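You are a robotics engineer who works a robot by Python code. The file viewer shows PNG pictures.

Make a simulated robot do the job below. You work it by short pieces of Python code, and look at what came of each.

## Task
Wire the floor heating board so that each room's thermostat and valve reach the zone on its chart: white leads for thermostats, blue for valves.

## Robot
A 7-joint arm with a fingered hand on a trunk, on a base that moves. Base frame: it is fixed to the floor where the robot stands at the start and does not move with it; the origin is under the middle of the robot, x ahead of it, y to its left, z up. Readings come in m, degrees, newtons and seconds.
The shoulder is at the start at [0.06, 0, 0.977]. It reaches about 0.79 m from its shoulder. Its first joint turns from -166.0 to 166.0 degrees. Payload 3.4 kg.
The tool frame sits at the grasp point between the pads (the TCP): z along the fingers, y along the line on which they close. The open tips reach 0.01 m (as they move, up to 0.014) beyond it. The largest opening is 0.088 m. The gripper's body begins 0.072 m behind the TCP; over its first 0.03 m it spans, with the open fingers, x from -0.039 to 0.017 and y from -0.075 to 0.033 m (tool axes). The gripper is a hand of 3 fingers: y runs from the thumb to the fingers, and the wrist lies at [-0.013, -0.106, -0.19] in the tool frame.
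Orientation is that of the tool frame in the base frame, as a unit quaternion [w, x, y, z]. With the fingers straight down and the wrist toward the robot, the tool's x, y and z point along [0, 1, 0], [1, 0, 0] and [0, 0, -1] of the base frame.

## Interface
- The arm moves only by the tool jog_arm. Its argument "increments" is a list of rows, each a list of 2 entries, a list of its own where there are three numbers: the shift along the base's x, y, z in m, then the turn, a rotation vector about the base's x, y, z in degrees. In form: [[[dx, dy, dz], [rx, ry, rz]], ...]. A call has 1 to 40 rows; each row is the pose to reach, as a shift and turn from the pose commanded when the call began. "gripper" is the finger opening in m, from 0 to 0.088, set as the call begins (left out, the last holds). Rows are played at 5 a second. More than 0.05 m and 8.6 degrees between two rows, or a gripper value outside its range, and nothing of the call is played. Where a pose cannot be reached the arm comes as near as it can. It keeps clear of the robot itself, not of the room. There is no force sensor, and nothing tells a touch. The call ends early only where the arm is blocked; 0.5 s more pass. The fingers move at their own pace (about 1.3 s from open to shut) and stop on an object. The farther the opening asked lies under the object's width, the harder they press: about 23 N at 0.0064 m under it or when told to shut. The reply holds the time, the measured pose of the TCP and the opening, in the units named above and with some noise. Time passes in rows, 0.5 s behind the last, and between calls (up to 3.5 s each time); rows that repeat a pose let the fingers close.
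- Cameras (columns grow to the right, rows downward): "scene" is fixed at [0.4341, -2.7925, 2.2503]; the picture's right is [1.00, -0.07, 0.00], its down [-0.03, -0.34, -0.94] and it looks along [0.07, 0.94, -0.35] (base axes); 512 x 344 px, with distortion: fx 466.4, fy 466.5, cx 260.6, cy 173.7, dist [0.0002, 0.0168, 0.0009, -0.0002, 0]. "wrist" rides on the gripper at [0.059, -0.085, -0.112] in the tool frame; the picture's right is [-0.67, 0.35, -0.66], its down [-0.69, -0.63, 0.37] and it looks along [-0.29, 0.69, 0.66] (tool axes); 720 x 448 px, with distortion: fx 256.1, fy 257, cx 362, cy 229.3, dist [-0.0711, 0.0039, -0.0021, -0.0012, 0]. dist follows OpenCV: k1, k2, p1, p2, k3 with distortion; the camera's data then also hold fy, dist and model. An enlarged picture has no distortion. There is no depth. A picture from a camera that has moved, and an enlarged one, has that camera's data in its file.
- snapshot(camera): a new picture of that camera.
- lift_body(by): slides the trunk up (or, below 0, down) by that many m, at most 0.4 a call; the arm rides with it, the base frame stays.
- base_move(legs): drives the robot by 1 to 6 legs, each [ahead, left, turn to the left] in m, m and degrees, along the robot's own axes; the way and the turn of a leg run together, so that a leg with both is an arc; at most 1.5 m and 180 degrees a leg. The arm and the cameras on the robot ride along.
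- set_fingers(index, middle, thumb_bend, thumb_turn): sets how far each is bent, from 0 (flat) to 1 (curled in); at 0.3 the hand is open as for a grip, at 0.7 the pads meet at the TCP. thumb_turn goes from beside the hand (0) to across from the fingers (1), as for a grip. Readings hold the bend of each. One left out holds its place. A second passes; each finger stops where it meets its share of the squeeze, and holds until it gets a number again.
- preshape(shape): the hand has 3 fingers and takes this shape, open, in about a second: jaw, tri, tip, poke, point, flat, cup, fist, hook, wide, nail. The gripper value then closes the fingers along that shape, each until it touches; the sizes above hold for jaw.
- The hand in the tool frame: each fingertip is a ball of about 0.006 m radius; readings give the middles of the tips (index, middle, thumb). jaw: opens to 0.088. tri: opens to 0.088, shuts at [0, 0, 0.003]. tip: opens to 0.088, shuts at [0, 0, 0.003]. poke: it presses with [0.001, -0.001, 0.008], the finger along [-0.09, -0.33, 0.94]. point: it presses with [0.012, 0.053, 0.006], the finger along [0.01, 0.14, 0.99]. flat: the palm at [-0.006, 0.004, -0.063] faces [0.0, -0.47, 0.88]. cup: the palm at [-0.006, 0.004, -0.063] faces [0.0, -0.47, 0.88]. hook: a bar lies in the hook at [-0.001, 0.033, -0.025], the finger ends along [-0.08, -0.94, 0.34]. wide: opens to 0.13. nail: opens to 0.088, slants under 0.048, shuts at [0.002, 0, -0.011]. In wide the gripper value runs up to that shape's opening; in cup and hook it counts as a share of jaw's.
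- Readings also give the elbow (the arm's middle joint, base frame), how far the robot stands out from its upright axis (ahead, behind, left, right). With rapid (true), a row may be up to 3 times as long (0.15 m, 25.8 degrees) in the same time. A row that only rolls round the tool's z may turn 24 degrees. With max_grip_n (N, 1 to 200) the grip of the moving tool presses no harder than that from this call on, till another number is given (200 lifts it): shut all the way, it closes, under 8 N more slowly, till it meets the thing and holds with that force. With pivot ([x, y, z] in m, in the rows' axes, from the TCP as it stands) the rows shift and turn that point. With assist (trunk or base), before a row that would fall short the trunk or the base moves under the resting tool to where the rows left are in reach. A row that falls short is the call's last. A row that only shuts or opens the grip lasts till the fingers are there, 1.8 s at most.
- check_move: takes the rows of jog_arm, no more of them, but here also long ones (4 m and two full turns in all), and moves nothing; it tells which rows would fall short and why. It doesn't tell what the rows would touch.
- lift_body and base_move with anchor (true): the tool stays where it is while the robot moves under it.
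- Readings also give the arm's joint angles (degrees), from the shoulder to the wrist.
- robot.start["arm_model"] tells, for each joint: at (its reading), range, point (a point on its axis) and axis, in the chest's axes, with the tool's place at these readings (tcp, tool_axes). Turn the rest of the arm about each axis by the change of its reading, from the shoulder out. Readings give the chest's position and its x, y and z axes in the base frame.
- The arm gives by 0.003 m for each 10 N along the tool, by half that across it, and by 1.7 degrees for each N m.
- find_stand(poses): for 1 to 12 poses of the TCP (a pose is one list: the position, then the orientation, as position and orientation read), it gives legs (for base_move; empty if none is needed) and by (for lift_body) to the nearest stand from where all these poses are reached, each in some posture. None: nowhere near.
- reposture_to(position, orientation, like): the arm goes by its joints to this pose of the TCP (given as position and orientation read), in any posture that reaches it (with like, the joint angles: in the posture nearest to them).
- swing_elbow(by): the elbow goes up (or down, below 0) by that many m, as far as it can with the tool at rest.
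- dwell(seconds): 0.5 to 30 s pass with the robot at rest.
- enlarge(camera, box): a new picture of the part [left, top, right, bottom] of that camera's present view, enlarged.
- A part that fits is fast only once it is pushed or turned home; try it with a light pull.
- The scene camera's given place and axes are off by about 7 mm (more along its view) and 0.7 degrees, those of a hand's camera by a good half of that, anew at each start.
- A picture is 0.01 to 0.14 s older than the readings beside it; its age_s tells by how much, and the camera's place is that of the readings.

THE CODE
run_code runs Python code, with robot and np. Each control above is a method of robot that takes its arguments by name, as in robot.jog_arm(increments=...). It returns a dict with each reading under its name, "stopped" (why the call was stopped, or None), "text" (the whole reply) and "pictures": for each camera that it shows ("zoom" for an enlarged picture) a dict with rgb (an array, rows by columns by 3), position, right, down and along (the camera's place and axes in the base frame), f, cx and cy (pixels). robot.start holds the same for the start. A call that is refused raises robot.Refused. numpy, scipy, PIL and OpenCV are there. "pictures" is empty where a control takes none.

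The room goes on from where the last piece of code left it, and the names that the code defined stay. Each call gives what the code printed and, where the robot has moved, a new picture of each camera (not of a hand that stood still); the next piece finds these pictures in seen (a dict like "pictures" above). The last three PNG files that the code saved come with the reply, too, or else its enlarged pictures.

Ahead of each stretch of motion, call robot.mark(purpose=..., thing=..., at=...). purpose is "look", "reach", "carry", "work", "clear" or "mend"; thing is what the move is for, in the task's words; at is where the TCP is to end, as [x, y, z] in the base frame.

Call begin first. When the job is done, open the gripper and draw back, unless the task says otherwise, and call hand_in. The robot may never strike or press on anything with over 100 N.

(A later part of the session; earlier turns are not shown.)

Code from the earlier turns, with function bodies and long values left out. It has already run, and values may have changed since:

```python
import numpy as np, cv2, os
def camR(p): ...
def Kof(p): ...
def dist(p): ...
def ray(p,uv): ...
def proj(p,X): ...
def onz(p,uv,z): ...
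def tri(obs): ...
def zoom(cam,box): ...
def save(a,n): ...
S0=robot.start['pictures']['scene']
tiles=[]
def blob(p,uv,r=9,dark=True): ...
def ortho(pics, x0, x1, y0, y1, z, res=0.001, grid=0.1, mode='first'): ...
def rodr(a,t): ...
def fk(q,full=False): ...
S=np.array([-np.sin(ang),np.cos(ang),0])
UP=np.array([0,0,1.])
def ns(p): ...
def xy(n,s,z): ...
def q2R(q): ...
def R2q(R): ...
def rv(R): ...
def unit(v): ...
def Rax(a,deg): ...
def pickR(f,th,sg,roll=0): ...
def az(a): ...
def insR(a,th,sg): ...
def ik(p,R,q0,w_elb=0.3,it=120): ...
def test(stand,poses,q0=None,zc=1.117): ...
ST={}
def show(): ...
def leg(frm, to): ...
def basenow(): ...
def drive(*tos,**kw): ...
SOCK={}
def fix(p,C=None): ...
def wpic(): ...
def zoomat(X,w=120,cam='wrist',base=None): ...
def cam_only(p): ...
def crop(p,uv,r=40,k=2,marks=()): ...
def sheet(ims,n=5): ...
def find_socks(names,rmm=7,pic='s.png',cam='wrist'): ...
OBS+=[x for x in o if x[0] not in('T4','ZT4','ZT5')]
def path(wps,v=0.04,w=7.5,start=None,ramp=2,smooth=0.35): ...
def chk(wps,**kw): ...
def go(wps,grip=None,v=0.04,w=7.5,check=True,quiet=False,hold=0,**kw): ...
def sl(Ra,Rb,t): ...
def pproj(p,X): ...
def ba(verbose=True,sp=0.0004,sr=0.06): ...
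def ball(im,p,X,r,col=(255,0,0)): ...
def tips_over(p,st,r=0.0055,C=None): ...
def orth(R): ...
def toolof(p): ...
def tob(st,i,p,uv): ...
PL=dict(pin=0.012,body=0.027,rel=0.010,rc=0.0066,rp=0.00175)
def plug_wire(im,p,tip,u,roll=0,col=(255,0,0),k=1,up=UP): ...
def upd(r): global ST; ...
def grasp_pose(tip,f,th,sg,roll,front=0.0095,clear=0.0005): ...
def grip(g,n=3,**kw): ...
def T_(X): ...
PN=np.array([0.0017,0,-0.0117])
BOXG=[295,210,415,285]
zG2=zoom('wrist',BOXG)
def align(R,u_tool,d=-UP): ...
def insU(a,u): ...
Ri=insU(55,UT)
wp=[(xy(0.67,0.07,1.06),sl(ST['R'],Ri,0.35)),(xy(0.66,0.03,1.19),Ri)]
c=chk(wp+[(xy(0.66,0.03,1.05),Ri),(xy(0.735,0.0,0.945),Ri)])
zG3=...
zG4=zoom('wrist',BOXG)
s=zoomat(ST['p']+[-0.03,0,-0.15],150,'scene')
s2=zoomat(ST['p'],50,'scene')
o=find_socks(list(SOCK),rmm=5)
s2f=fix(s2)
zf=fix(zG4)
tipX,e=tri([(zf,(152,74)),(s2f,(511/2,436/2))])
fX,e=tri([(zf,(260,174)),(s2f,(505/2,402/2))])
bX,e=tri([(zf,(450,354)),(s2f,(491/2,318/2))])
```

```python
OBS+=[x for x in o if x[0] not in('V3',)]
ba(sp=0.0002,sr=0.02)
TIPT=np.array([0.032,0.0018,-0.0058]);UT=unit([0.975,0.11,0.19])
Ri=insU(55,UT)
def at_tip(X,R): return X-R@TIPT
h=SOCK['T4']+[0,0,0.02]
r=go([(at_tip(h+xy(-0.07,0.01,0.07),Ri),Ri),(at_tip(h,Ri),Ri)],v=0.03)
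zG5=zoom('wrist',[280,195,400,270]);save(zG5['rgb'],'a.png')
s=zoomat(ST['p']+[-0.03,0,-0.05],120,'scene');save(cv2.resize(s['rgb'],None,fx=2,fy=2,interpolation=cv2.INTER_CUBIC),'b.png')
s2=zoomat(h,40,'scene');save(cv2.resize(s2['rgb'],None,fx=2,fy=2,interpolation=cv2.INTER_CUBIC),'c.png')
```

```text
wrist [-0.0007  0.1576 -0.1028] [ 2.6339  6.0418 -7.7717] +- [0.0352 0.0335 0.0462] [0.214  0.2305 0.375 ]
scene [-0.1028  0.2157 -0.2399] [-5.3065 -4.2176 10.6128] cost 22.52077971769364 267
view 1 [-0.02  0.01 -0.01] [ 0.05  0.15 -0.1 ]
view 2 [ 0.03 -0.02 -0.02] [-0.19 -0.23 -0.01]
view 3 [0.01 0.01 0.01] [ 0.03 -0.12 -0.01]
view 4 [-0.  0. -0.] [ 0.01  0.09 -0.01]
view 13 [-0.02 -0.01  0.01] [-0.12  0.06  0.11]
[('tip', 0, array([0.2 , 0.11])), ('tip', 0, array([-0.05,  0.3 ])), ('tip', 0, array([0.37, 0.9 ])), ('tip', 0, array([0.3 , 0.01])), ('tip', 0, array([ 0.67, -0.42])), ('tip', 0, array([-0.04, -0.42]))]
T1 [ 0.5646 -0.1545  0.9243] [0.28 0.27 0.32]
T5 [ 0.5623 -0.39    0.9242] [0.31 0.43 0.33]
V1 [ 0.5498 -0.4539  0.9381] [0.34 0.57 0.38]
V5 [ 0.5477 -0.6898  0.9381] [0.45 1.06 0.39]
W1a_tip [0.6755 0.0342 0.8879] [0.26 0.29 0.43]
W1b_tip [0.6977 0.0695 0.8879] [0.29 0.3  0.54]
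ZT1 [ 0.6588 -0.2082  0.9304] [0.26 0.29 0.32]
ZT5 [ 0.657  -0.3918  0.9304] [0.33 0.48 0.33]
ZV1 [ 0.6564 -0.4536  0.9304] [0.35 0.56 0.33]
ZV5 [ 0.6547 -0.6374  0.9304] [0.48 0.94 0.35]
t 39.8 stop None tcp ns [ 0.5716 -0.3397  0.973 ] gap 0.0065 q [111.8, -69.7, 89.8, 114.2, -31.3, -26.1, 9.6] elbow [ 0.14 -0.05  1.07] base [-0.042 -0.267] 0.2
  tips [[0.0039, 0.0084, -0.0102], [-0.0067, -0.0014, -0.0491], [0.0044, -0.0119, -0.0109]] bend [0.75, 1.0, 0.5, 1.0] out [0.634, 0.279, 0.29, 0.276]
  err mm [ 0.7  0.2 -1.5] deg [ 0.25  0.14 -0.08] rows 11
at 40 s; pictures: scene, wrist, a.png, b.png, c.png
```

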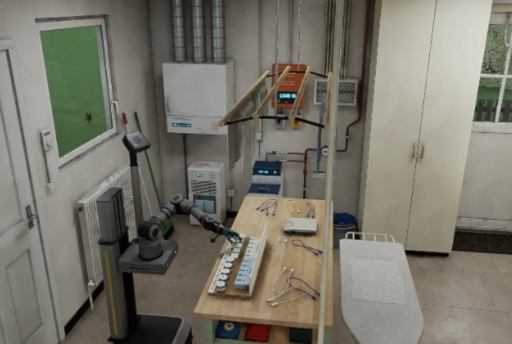

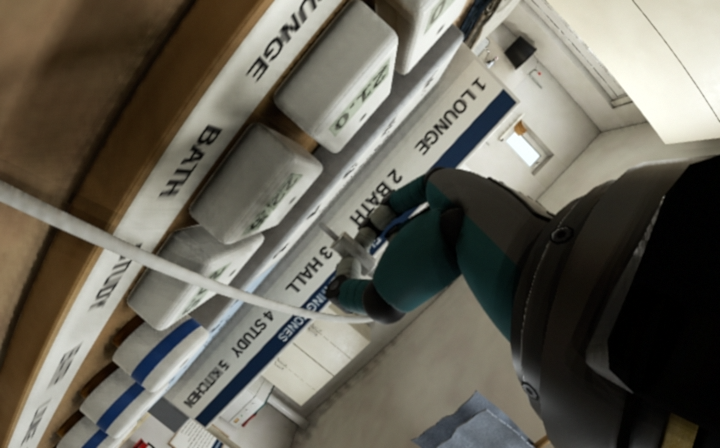

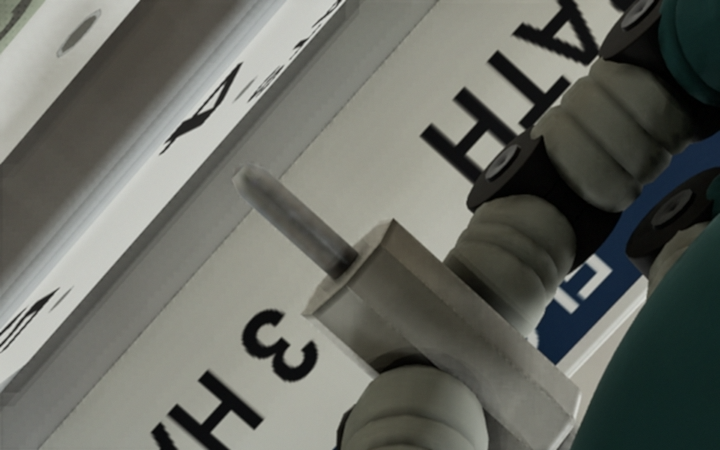

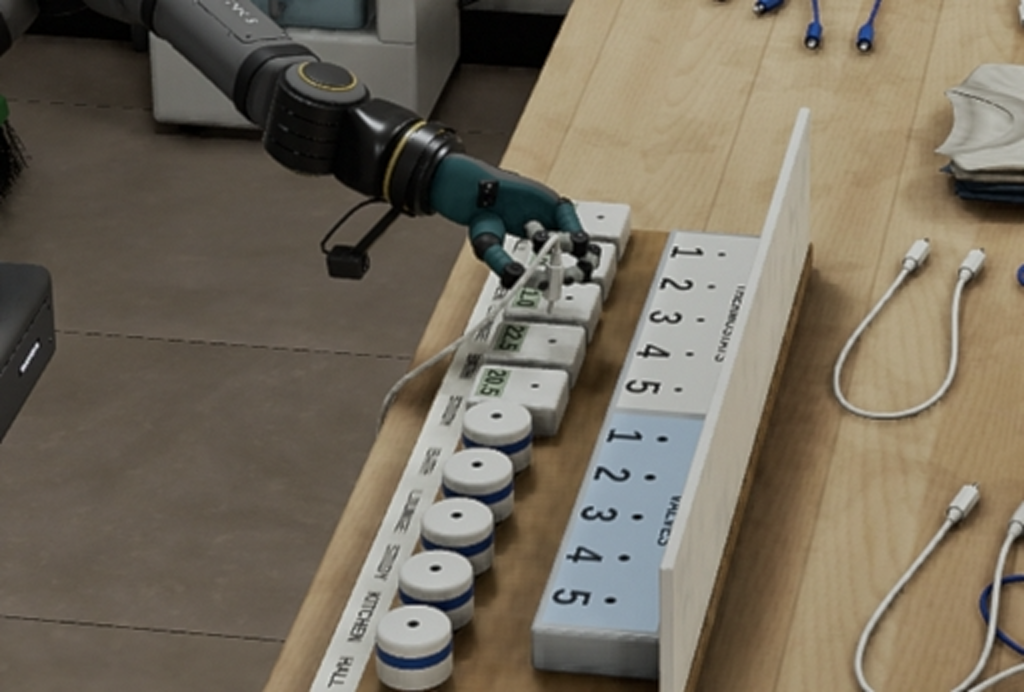

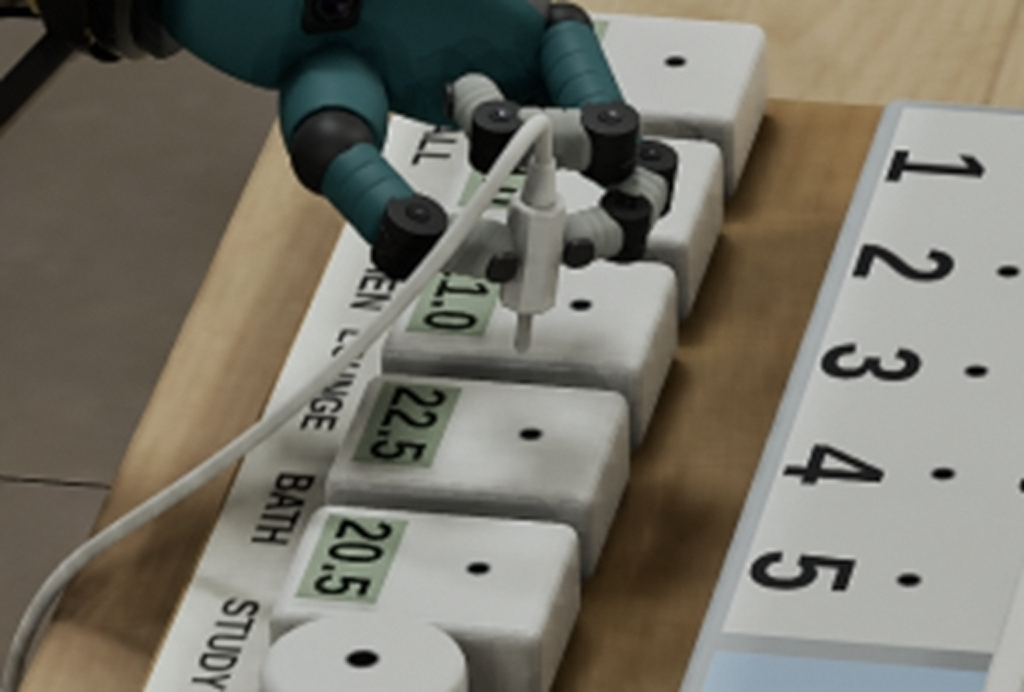

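```python
def shifted(p,X,uv):
    q=dict(p);d=np.array(uv)-proj(p,X)[0];q['cx']=p['cx']+d[0];q['cy']=p['cy']+d[1];return q,d
def up2(uv,k=2): return ((uv[0]+0.5)/k-0.5,(uv[1]+0.5)/k-0.5)
zG5=zoom('wrist',[280,195,424,285]);print(zG5['f'])
sk=SOCK['T4']
sf,d=shifted(fix(s2),sk,blob(s2,up2((530,433)),8));print('scene shift px',d,s2['f'])
zf=fix(zG5);print(proj(zf,sk),blob(zG5,proj(zf,sk)[0],18))
save(cv2.resize(zG5['rgb'],None,fx=1.5,fy=1.5,interpolation=cv2.INTER_CUBIC),'a.png')
save(crop(s2,(262,150),70,6),'b.png')
```

```text
1267.2
scene shift px [0.6189 0.3364] 5974.7
[[68.1859 30.6429]] [87.0315 47.9465]
at 42 s; pictures: a.png, b.png
```

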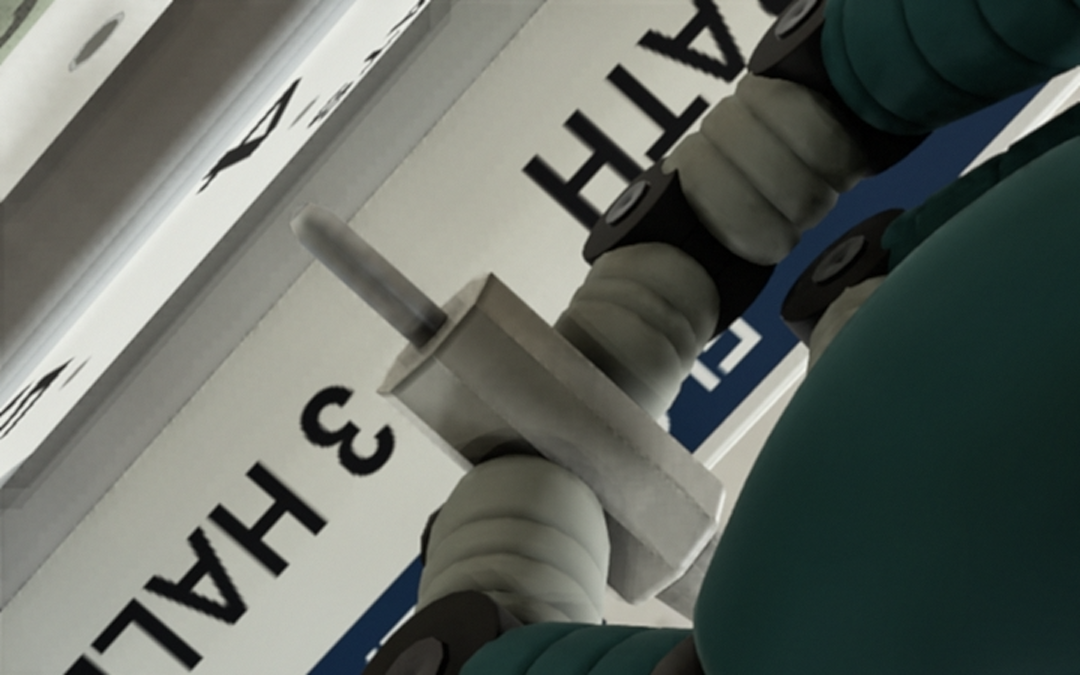

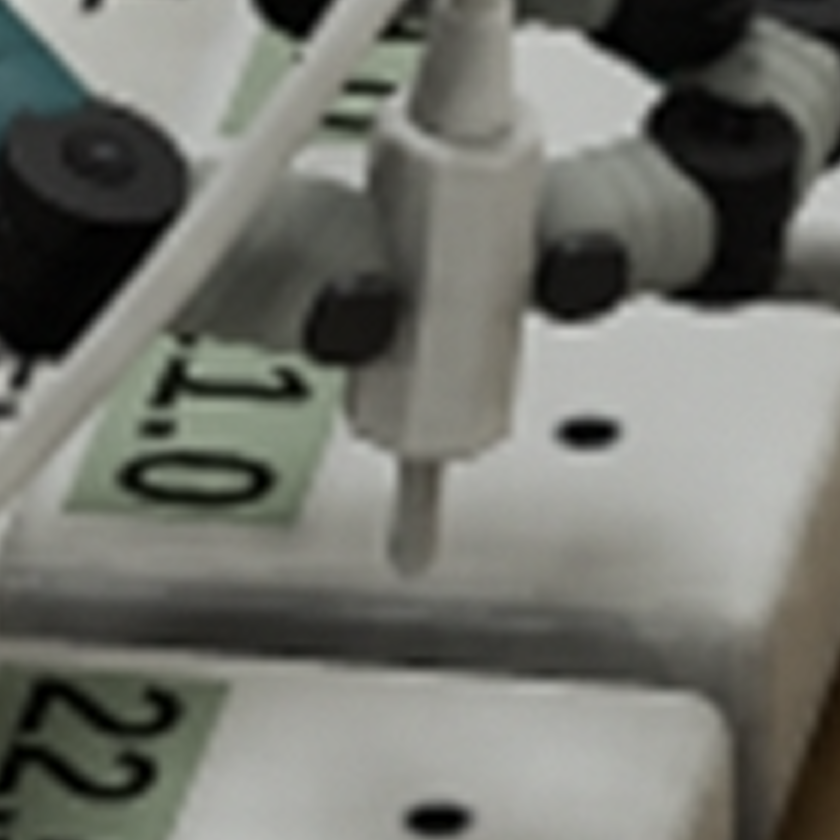

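```python
zf,d=shifted(fix(zG5),sk,(63.8,29.2))
tipX,e=tri([(zf,(197.8,142.5)),(sf,(260.5,176))]);print('tip-sock',ns(tipX-sk)*1000,e,T_(tipX))
bX,e=tri([(zf,(450.5,358.5)),(sf,(268.7,101.3))]);print(ns(bX-sk)*1000,e,T_(bX))
u=unit(tipX-bX);print(ns(u),np.linalg.norm(tipX-bX),ST['R'].T@u,np.degrees(np.arccos(-u[2])))
```

```text
tip-sock [-1.8752  0.987  19.7978] [5.7262354745915994e-05, 5.7262354746200936e-05] [31.3 -0.  -7.9]
[ 2.3924  0.4218 58.2313] [0.0005430059278202689, 0.0005430059278201238] [ -7.   -1.1 -12.7]
[-0.1103  0.0146 -0.9938] 0.0386738384655943 [0.9921 0.0284 0.1219] 6.390943041257299
at 42 s; pictures: none, as the robot has not moved
```

```python
TIPT=ST['R'].T@(tipX-ST['p']);UT=ST['R'].T@u
Ri=align(ST['R'],UT)
r=go([(at_tip(sk+[0,0,0.003],Ri),Ri)],v=0.008,w=3)
def views(sk,wb=[280,195,424,285],sw=40,k=6,r=70,dz=0.012):
    global zw,zs,SC
    zw=zoom('wrist',wb);zs=zoomat(sk+[0,0,dz],sw,'scene');c=proj(fix(zs),sk+[0,0,dz])[0].round();SC=(c,r,k)
    save(cv2.resize(zw['rgb'],None,fx=1.5,fy=1.5,interpolation=cv2.INTER_CUBIC),'a.png');save(crop(zs,c,r,k),'b.png')
    print('sock in wrist pic',(proj(fix(zw),sk)[0]+0.5)*1.5-0.5,'in scene pic',(proj(fix(zs),sk)[0]-c+r)*k)
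def W_(uv): return up2(uv,1.5)
def S_(uv): c,r,k=SC;return (c[0]-r+uv[0]/k,c[1]-r+uv[1]/k)
views(sk)
```

```text
t 43.8 stop None tcp ns [ 0.57   -0.3402  0.9566] gap 0.0065 q [111.3, -78.6, 91.7, 117.2, -10.0, -29.3, 0.3] elbow [ 0.14 -0.04  1.02] base [-0.042 -0.267] 0.2
  tips [[0.0039, 0.0084, -0.0102], [-0.0067, -0.0014, -0.0491], [0.0044, -0.0119, -0.0109]] bend [0.75, 1.0, 0.5, 1.0] out [0.632, 0.279, 0.298, 0.276]
  err mm [-0.2  0.1 -0.8] deg [-0.28 -0.3   0.12] rows 5
sock in wrist pic [285.6046 196.7908] in scene pic [421.4389 562.5747]
at 44 s; pictures: scene, wrist, a.png, b.png
```

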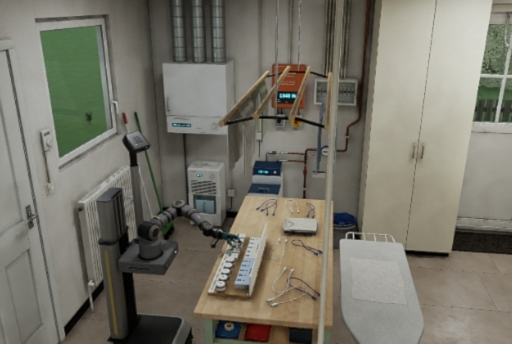

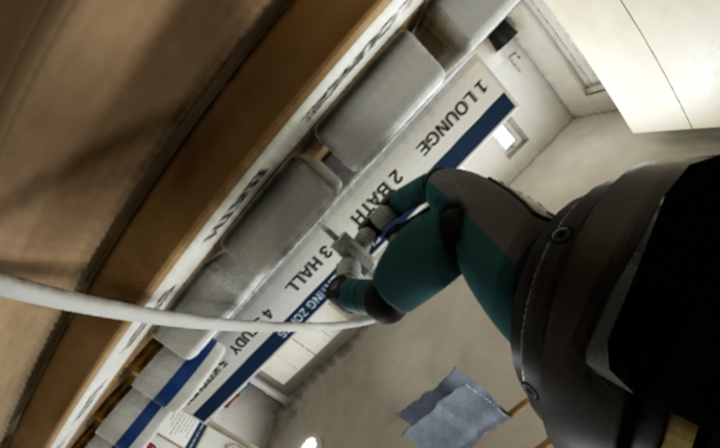

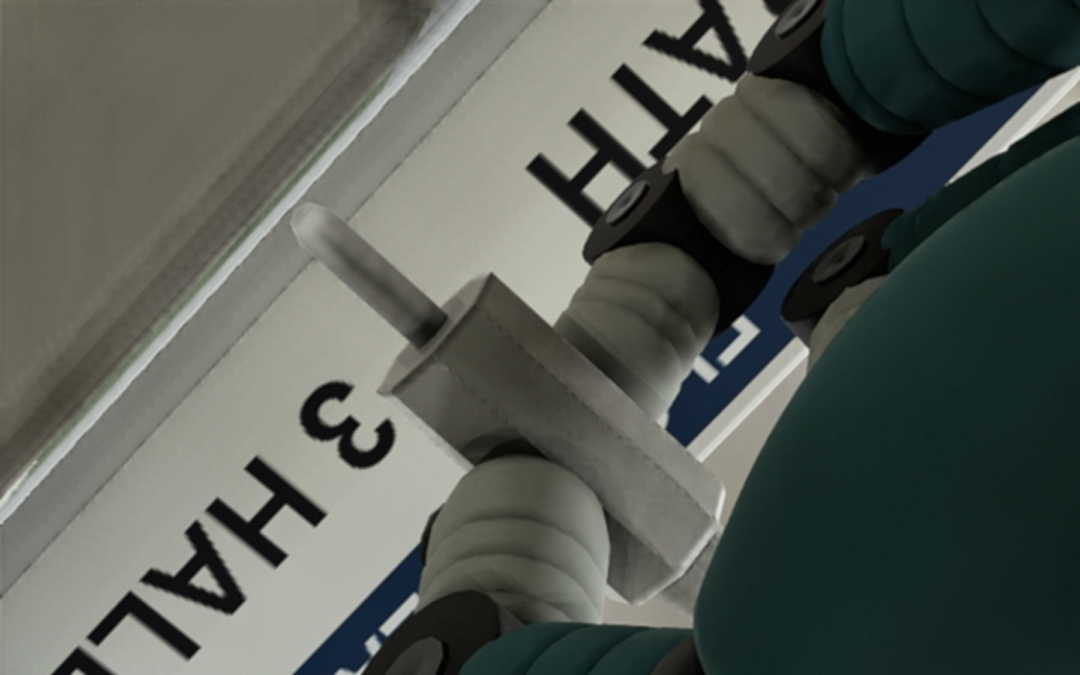

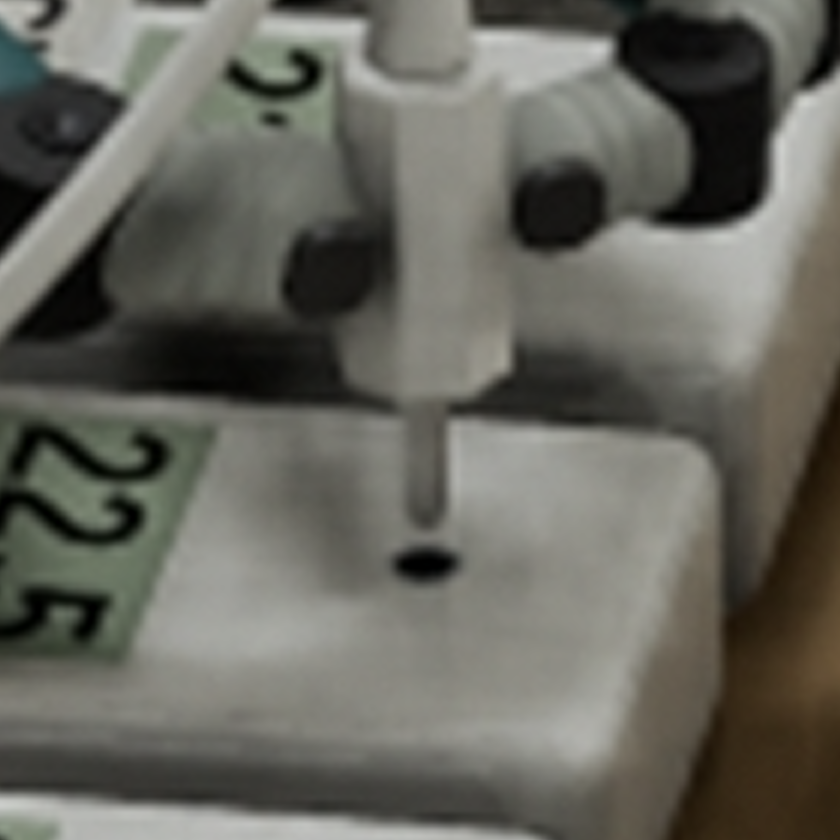

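```python
robot.mark(purpose='work',thing='white lead into the Bath thermostat',at=(ST['p']-[0,0,0.017]).tolist())
p0=ST['p'].copy()
r=go([(p0-[0,0,0.0175],ST['R'])],v=0.004)
print((ST['p']-p0)*1000);views(sk)
```

```text
t 45.7 stop None tcp ns [ 0.5698 -0.3409  0.943 ] gap 0.0069 q [112.4, -73.0, 97.6, 117.3, 1.4, -29.5, -15.6] elbow [ 0.15 -0.05  1.05] base [-0.042 -0.267] 0.2
  tips [[0.0039, 0.0084, -0.0102], [-0.0067, -0.0014, -0.0491], [0.0033, -0.0122, -0.0111]] bend [0.75, 1.0, 0.5, 1.0] out [0.631, 0.279, 0.294, 0.276]
  err mm [-0.3 -0.7  4. ] deg [ 0.02 -0.18  0.03] rows 7
[ -0.3976  -0.6443 -13.5231]
sock in wrist pic [427.4228 307.0694] in scene pic [421.4389 562.5747]
at 46 s; pictures: scene, wrist, a.png, b.png
```

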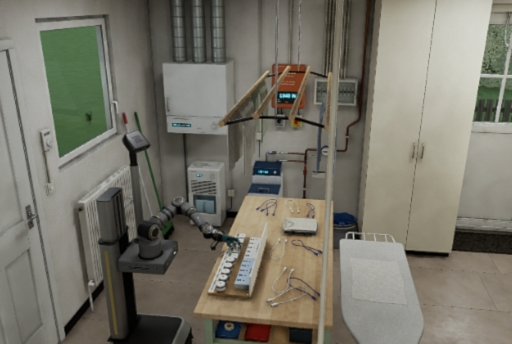

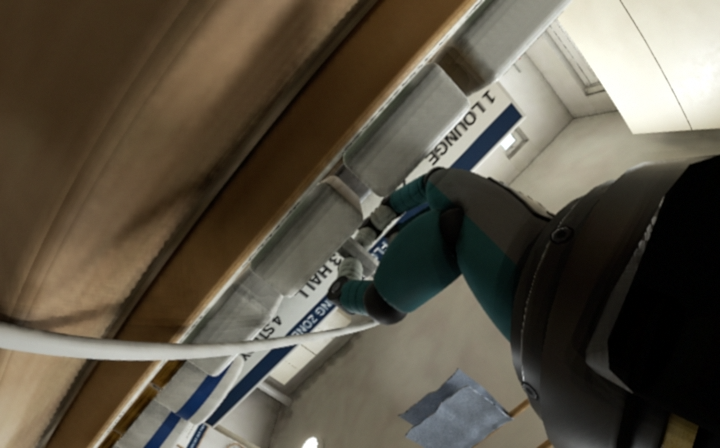

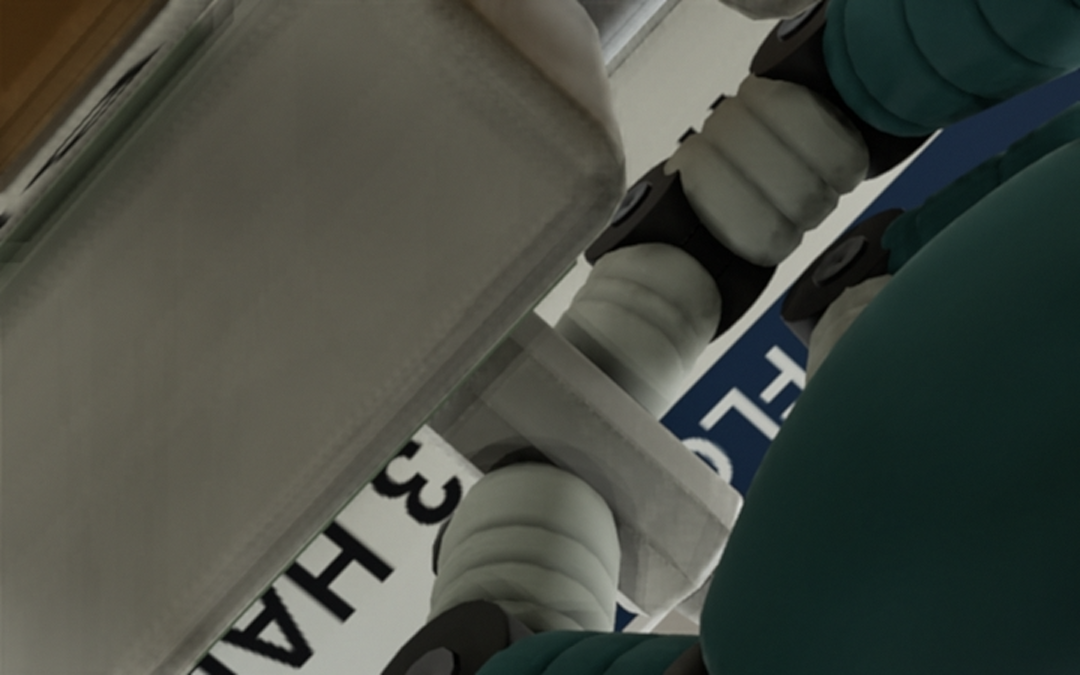

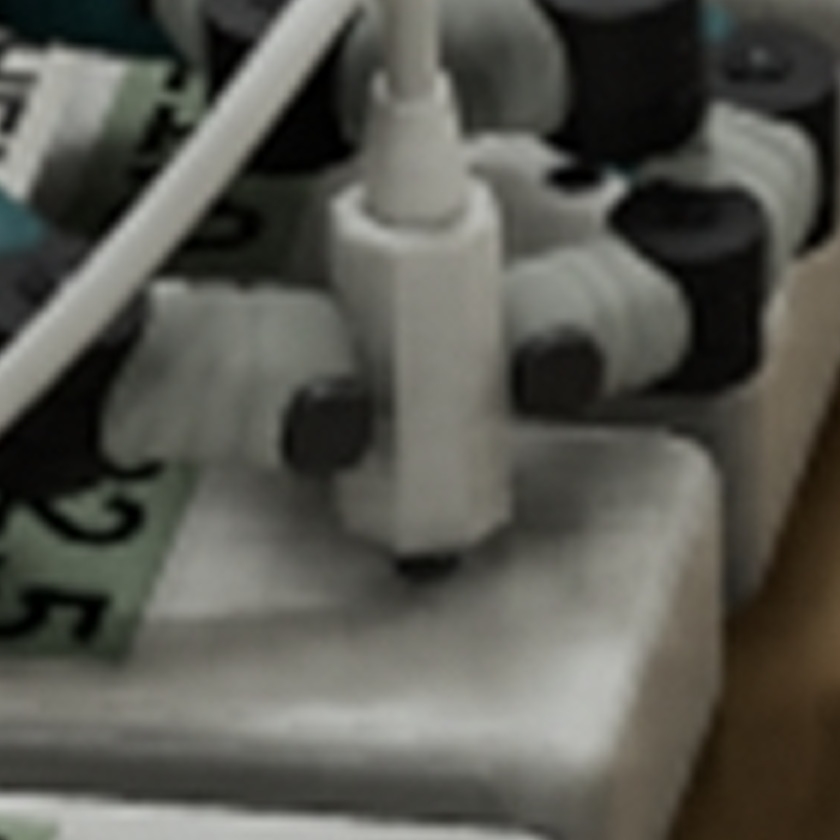

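```python
def jog(rows,**kw):
    r=upd(robot.jog_arm(increments=[[list(map(float,a)),[0,0,0]] for a in rows],**kw));show();return r
p1=ST['p'].copy()
r=jog([[0,0,0],[0,0,-0.002],[0,0,-0.004],[0,0,-0.006]],gripper=0.0,max_grip_n=23)
print((ST['p']-p1)*1000);views(sk)
```

```text
t 46.9 stop None tcp ns [ 0.5697 -0.3412  0.9373] gap 0.0068 q [113.0, -70.6, 99.5, 117.3, 4.0, -29.8, -20.4] elbow [ 0.14 -0.05  1.06] base [-0.042 -0.267] 0.2
  tips [[0.004, 0.0083, -0.0104], [-0.0067, -0.0014, -0.0491], [0.0026, -0.0109, -0.0118]] bend [0.74, 1.0, 0.5, 1.0] out [0.631, 0.279, 0.291, 0.276]
[-0.1442 -0.1994 -5.6841]
sock in wrist pic [484.0849 352.2173] in scene pic [421.4389 562.5747]
at 47 s; pictures: scene, wrist, a.png, b.png
```

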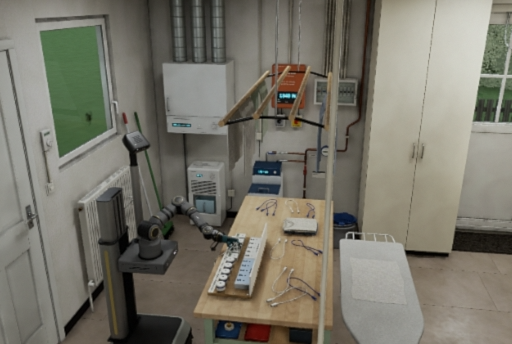

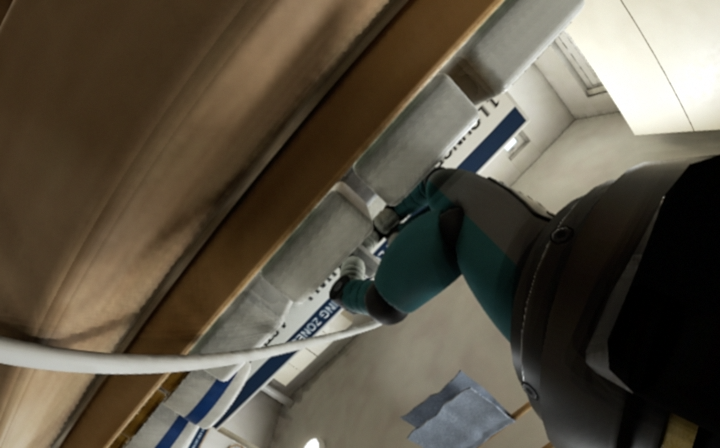

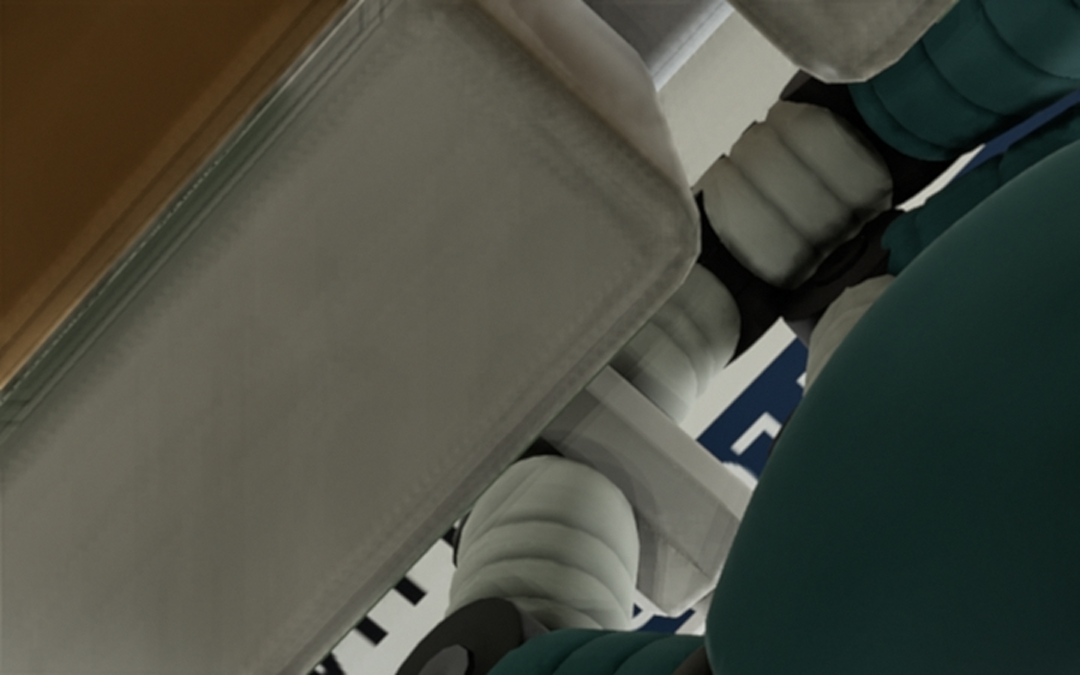

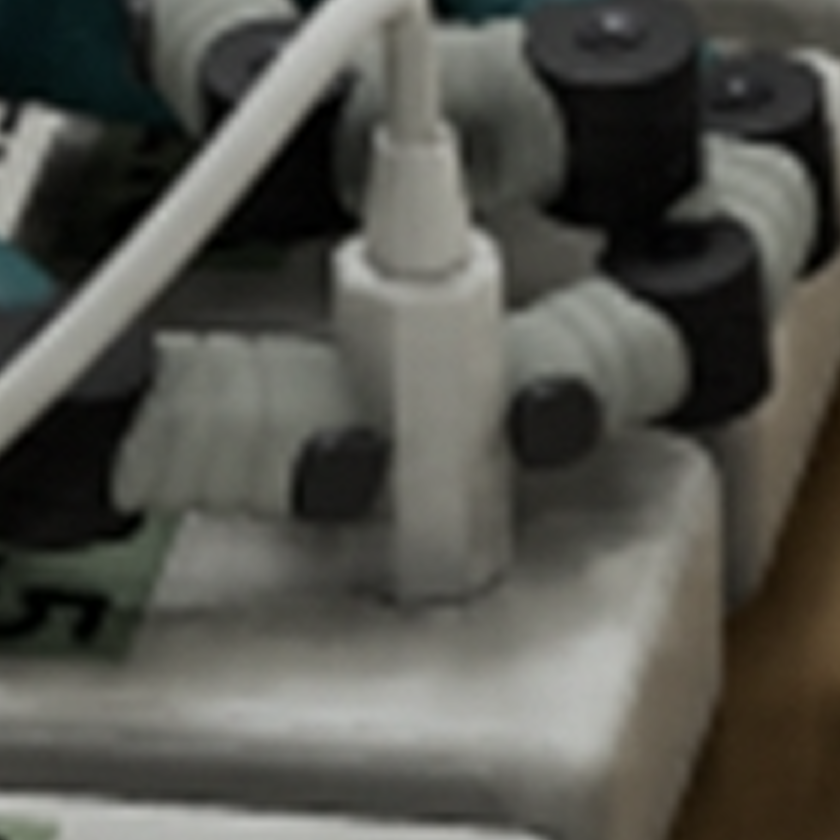

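```python
def seat_check(sk,zs,SC,roll=0):
    c,r,k=SC;p=fix(zs);q=dict(p);q['f']=p['f']*k;q['cx']=(p['cx']-c[0]+r)*k+3;q['cy']=(p['cy']-c[1]+r)*k+2
    im=crop(zs,c,r,k);return plug_wire(im,q,sk-[0,0,PL['pin']],-UP,roll)
imA=seat_check(sk,zs,SC,10)
p2=ST['p'].copy()
r=jog([[0,0,0.003],[0,0,0.006],[0,0,0.008]],gripper=0.0,max_grip_n=12)
print((ST['p']-p2)*1000);views(sk)
save(np.hstack([imA[100:750,200:650],crop(zs,SC[0],70,6)[100:750,200:650]]),'b.png')
```

```text
t 48.4 stop None tcp ns [ 0.568  -0.3403  0.9411] gap 0.0056 q [112.7, -69.9, 99.0, 117.5, 3.2, -29.4, -20.4] elbow [ 0.15 -0.05  1.06] base [-0.042 -0.267] 0.2
  tips [[0.006, 0.0082, -0.0102], [-0.0067, -0.0014, -0.0491], [0.0044, -0.0108, -0.0123]] bend [0.74, 1.0, 0.5, 1.0] out [0.632, 0.279, 0.291, 0.276]
[-1.4262  1.1713  3.8039]
sock in wrist pic [441.2636 321.3287] in scene pic [421.4389 562.5747]
at 48 s; pictures: scene, wrist, a.png, b.png
```

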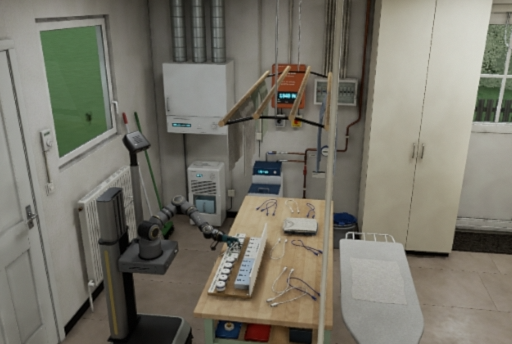

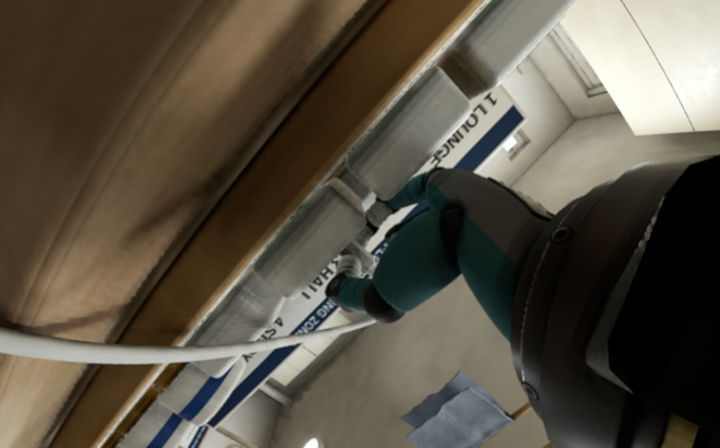

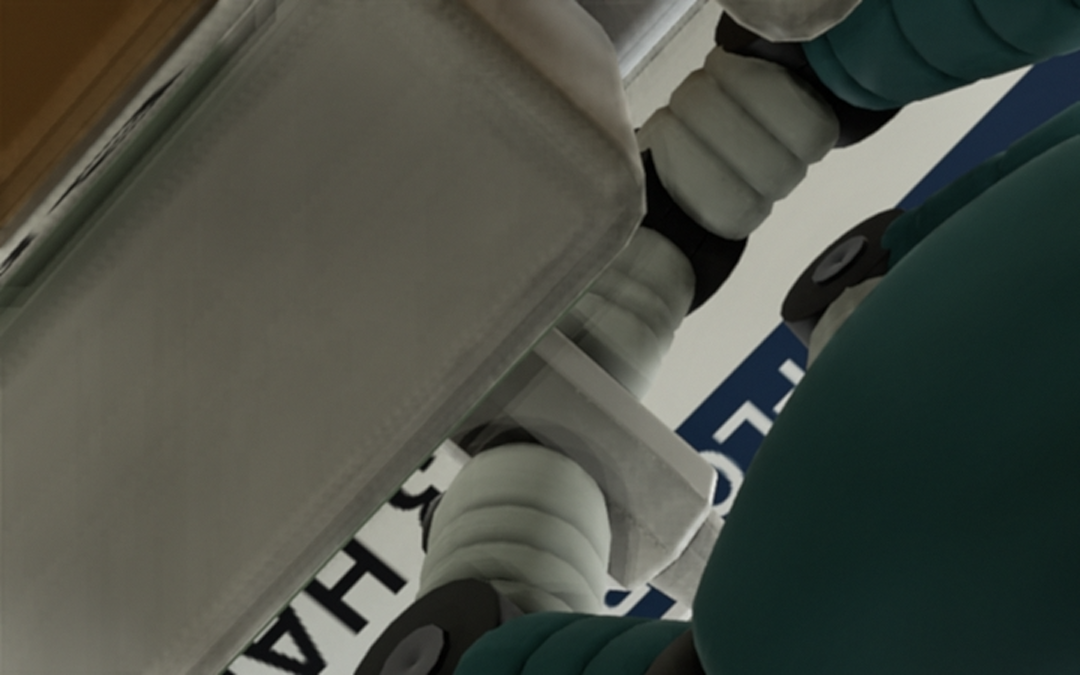

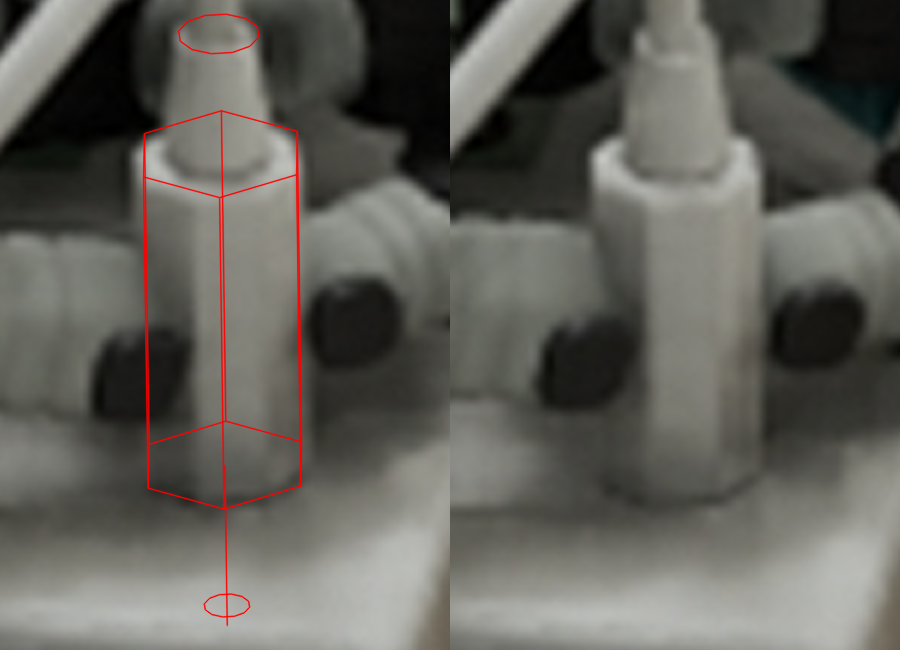

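```python
robot.mark(purpose='clear',thing='white lead',at=(ST['p']+az(45)*0.08+[0,0,0.07]).tolist())
p0=ST['p'].copy();R0_=ST['R']
r=jog([[0,0,-0.003],[0,0,-0.003]],gripper=0.024)
r=go([(ST['p']+az(55)*0.025+[0,0,0.008],R0_),(ST['p']+az(45)*0.08+[0,0,0.07],R0_)],v=0.03)
s=zoomat(xy(0.5,-0.33,0.9),110,'scene');save(cv2.resize(s['rgb'],None,fx=2,fy=2,interpolation=cv2.INTER_CUBIC),'b.png')
tw=zoom('scene',[215,60,300,180]);save(cv2.resize(tw['rgb'],None,fx=2,fy=2,interpolation=cv2.INTER_CUBIC),'c.png')
```

```text
t 49.5 stop None tcp ns [ 0.5689 -0.3419  0.9391] gap 0.0256 q [112.7, -70.2, 99.2, 117.7, 3.5, -29.6, -20.4] elbow [ 0.15 -0.05  1.06] base [-0.042 -0.267] 0.2
  tips [[0.004, 0.0191, -0.0105], [-0.0069, -0.0035, -0.0452], [0.0025, -0.019, -0.0118]] bend [0.7, 0.97, 0.5, 1.0] out [0.635, 0.279, 0.291, 0.276]
t 51.2 stop None tcp ns [ 0.5136 -0.2855  1.0086] gap 0.0239 q [90.1, -60.3, 85.6, 127.1, -3.0, -18.2, -23.8] elbow [ 0.05 -0.05  1.11] base [-0.042 -0.267] 0.2
  tips [[0.0018, 0.0189, -0.0098], [-0.0069, -0.0037, -0.0401], [0.0018, -0.0186, -0.0108]] bend [0.7, 0.93, 0.5, 1.0] out [0.58, 0.279, 0.303, 0.276]
  err mm [ 1.3 -0.1 -0.6] deg [-0.03 -0.03 -0.05] rows 6
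at 51 s; pictures: scene, wrist, b.png, c.png
```

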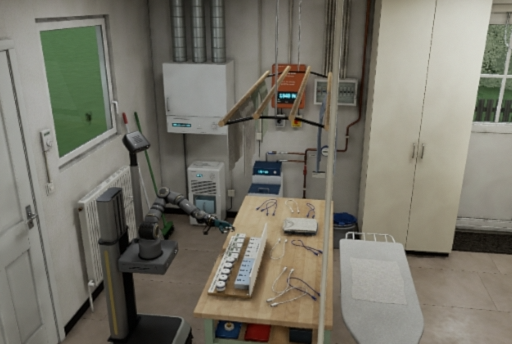

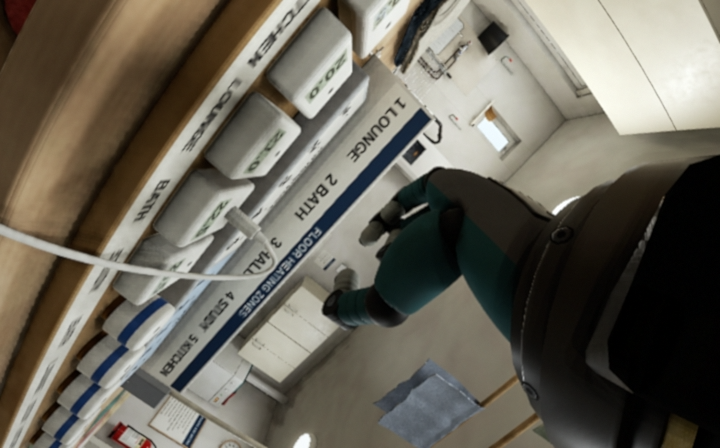

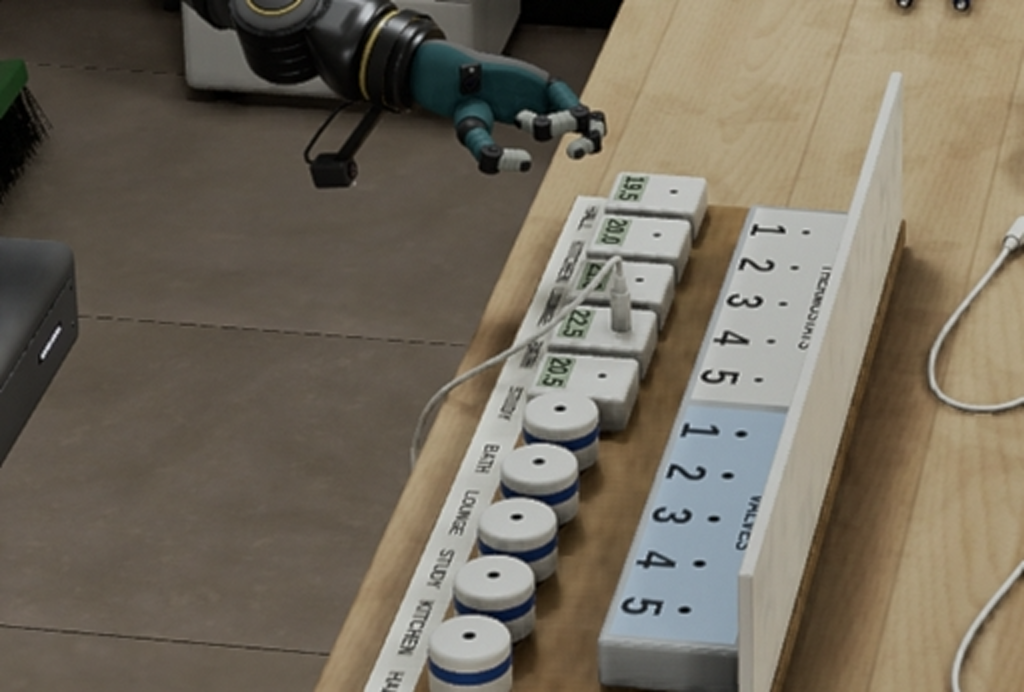

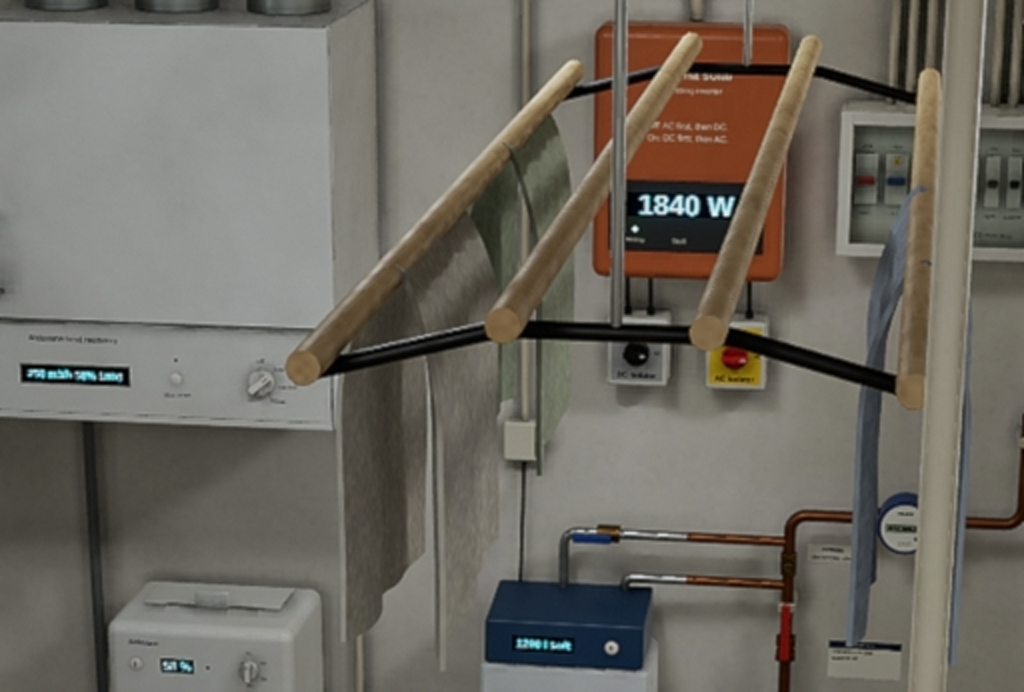

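```python
twf=fix(tw)
def onplane(p,uv,nrm,d):
    o,v=ray(p,uv);return o+v*(d-o@nrm)/(v@nrm)
for zr in(1.75,1.8,1.85):
    print('rail',zr,[ns(onz(twf,up2(uv),zr)).round(2) for uv in[(303,368),(572,68),(398,262),(465,198),(503,140),(548,100)]])
for uv,s_ in[((343,640),-0.45),((443,668),-0.45),((497,535),-0.08),((538,473),0.12),((572,405),0.45)]:
    print(uv,ns(onplane(twf,up2(uv),S,s_)).round(2))
# chart
print(ns(tri([(fix(s),up2((895,74))),(fix(ST['w']),(416,95))])[0]),ns(tri([(fix(s),up2((745,573))),(fix(ST['w']),(183,394))])[0]))
# leads from the scene tiles
tf=[fix(t) for t in tiles]
save(ortho(tf,0.5,1.1,-0.05,0.45,0.888,0.0006,0.05),'a.png')
```

```text
rail 1.75 [array([ 0.57, -0.69,  1.75]), array([0.58, 0.92, 1.75]), array([ 0.57, -0.31,  1.75]), array([0.58, 0.  , 1.75]), array([0.57, 0.35, 1.75]), array([0.58, 0.65, 1.75])]
rail 1.8 [array([ 0.62, -0.89,  1.8 ]), array([0.62, 0.57, 1.8 ]), array([ 0.62, -0.54,  1.8 ]), array([ 0.63, -0.26,  1.8 ]), array([0.62, 0.05, 1.8 ]), array([0.63, 0.32, 1.8 ])]
rail 1.85 [array([ 0.66, -1.08,  1.85]), array([0.66, 0.21, 1.85]), array([ 0.66, -0.77,  1.85]), array([ 0.67, -0.52,  1.85]), array([ 0.66, -0.25,  1.85]), array([ 0.67, -0.01,  1.85])]
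(343, 640) [ 0.55 -0.45  1.44]
(443, 668) [ 0.64 -0.45  1.42]
(497, 535) [ 0.63 -0.08  1.43]
(538, 473) [0.64 0.12 1.43]
(572, 405) [0.64 0.45 1.42]
[ 0.7052 -0.1196  0.9838] [ 0.7009 -0.7194  1.009 ]
at 51 s; pictures: a.png
```

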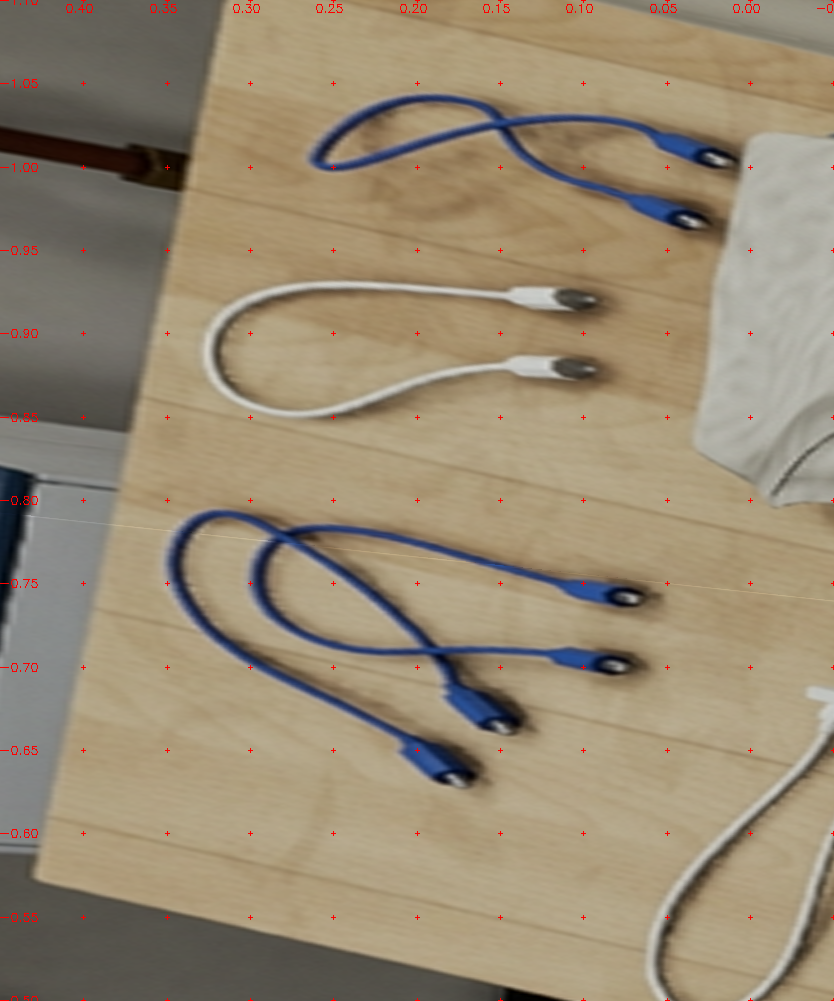

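```python
def pick_pose(tip,f,th,sg,back=0.028,z=0.8885,roll=0):
    f=unit([f[0],f[1],0]);R=pickR(f,th,sg,roll);c=np.array(tip,float)-f*back;c[2]=z;return c-R@PN,R
tipW2=np.array([0.878,0.092,0.888]);fW2=unit([-0.04,-1,0])
pg,Rg=pick_pose(tipW2,fW2,35,-1)
test((0.17,0.22,0),[('pick',pg,Rg)],q0=ST['joint angles'],zc=0.977)
robot.mark(purpose='reach',thing='second white lead',at=pg.tolist())
r=drive((0.17,0.22,0))
c=chk([(pg+[0,0,0.06],Rg),(pg,Rg)])
if c['text'].startswith('every'):
    r=go([(pg+[0,0,0.06],Rg)],grip=0.021)
    zw=zoomat(tipW2-fW2*0.025,120);save(cv2.resize(zw['rgb'],None,fx=1.5,fy=1.5,interpolation=cv2.INTER_CUBIC),'a.png')
```

```text
pick [134. -56. 129.  68.   6.  33.  -1.] err 0.0000 0.0 elbow [0.41 0.37 1.11] wrist [0.71 0.37 1.04]
t 54.3 stop None tcp ns [0.7234 0.2037 1.0084] gap 0.0239 q [90.0, -60.3, 85.5, 127.1, -3.0, -18.1, -23.8] elbow [0.26 0.45 1.11] base [0.168 0.221] 0.1
  tips [[0.0018, 0.0189, -0.0098], [-0.0069, -0.0037, -0.0401], [0.0018, -0.0186, -0.0108]] bend [0.7, 0.93, 0.5, 1.0] out [0.58, 0.258, 0.303, 0.281]
11 every row is in reach
fingertips at the last pose, as now bent (base frame): [[0.898, 0.12, 0.888], [0.877, 0.13, 0.918], [0.861, 0.122, 0.889]]
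t 56.9 stop None tcp ns [0.8343 0.2958 0.9413] gap 0.0213 q [132.7, -54.9, 120.5, 62.7, 16.7, 41.2, -10.2] elbow [0.4  0.37 1.11] base [0.168 0.221] 0.1
  tips [[0.0014, 0.0163, -0.0101], [-0.0083, -0.0037, -0.0396], [0.0024, -0.0176, -0.0126]] bend [0.71, 0.93, 0.5, 1.0] out [0.713, 0.258, 0.275, 0.281]
  err mm [-1.   0.7  1.5] deg [ 0.29 -0.06 -0.15] rows 10
at 57 s; pictures: scene, wrist, a.png
```

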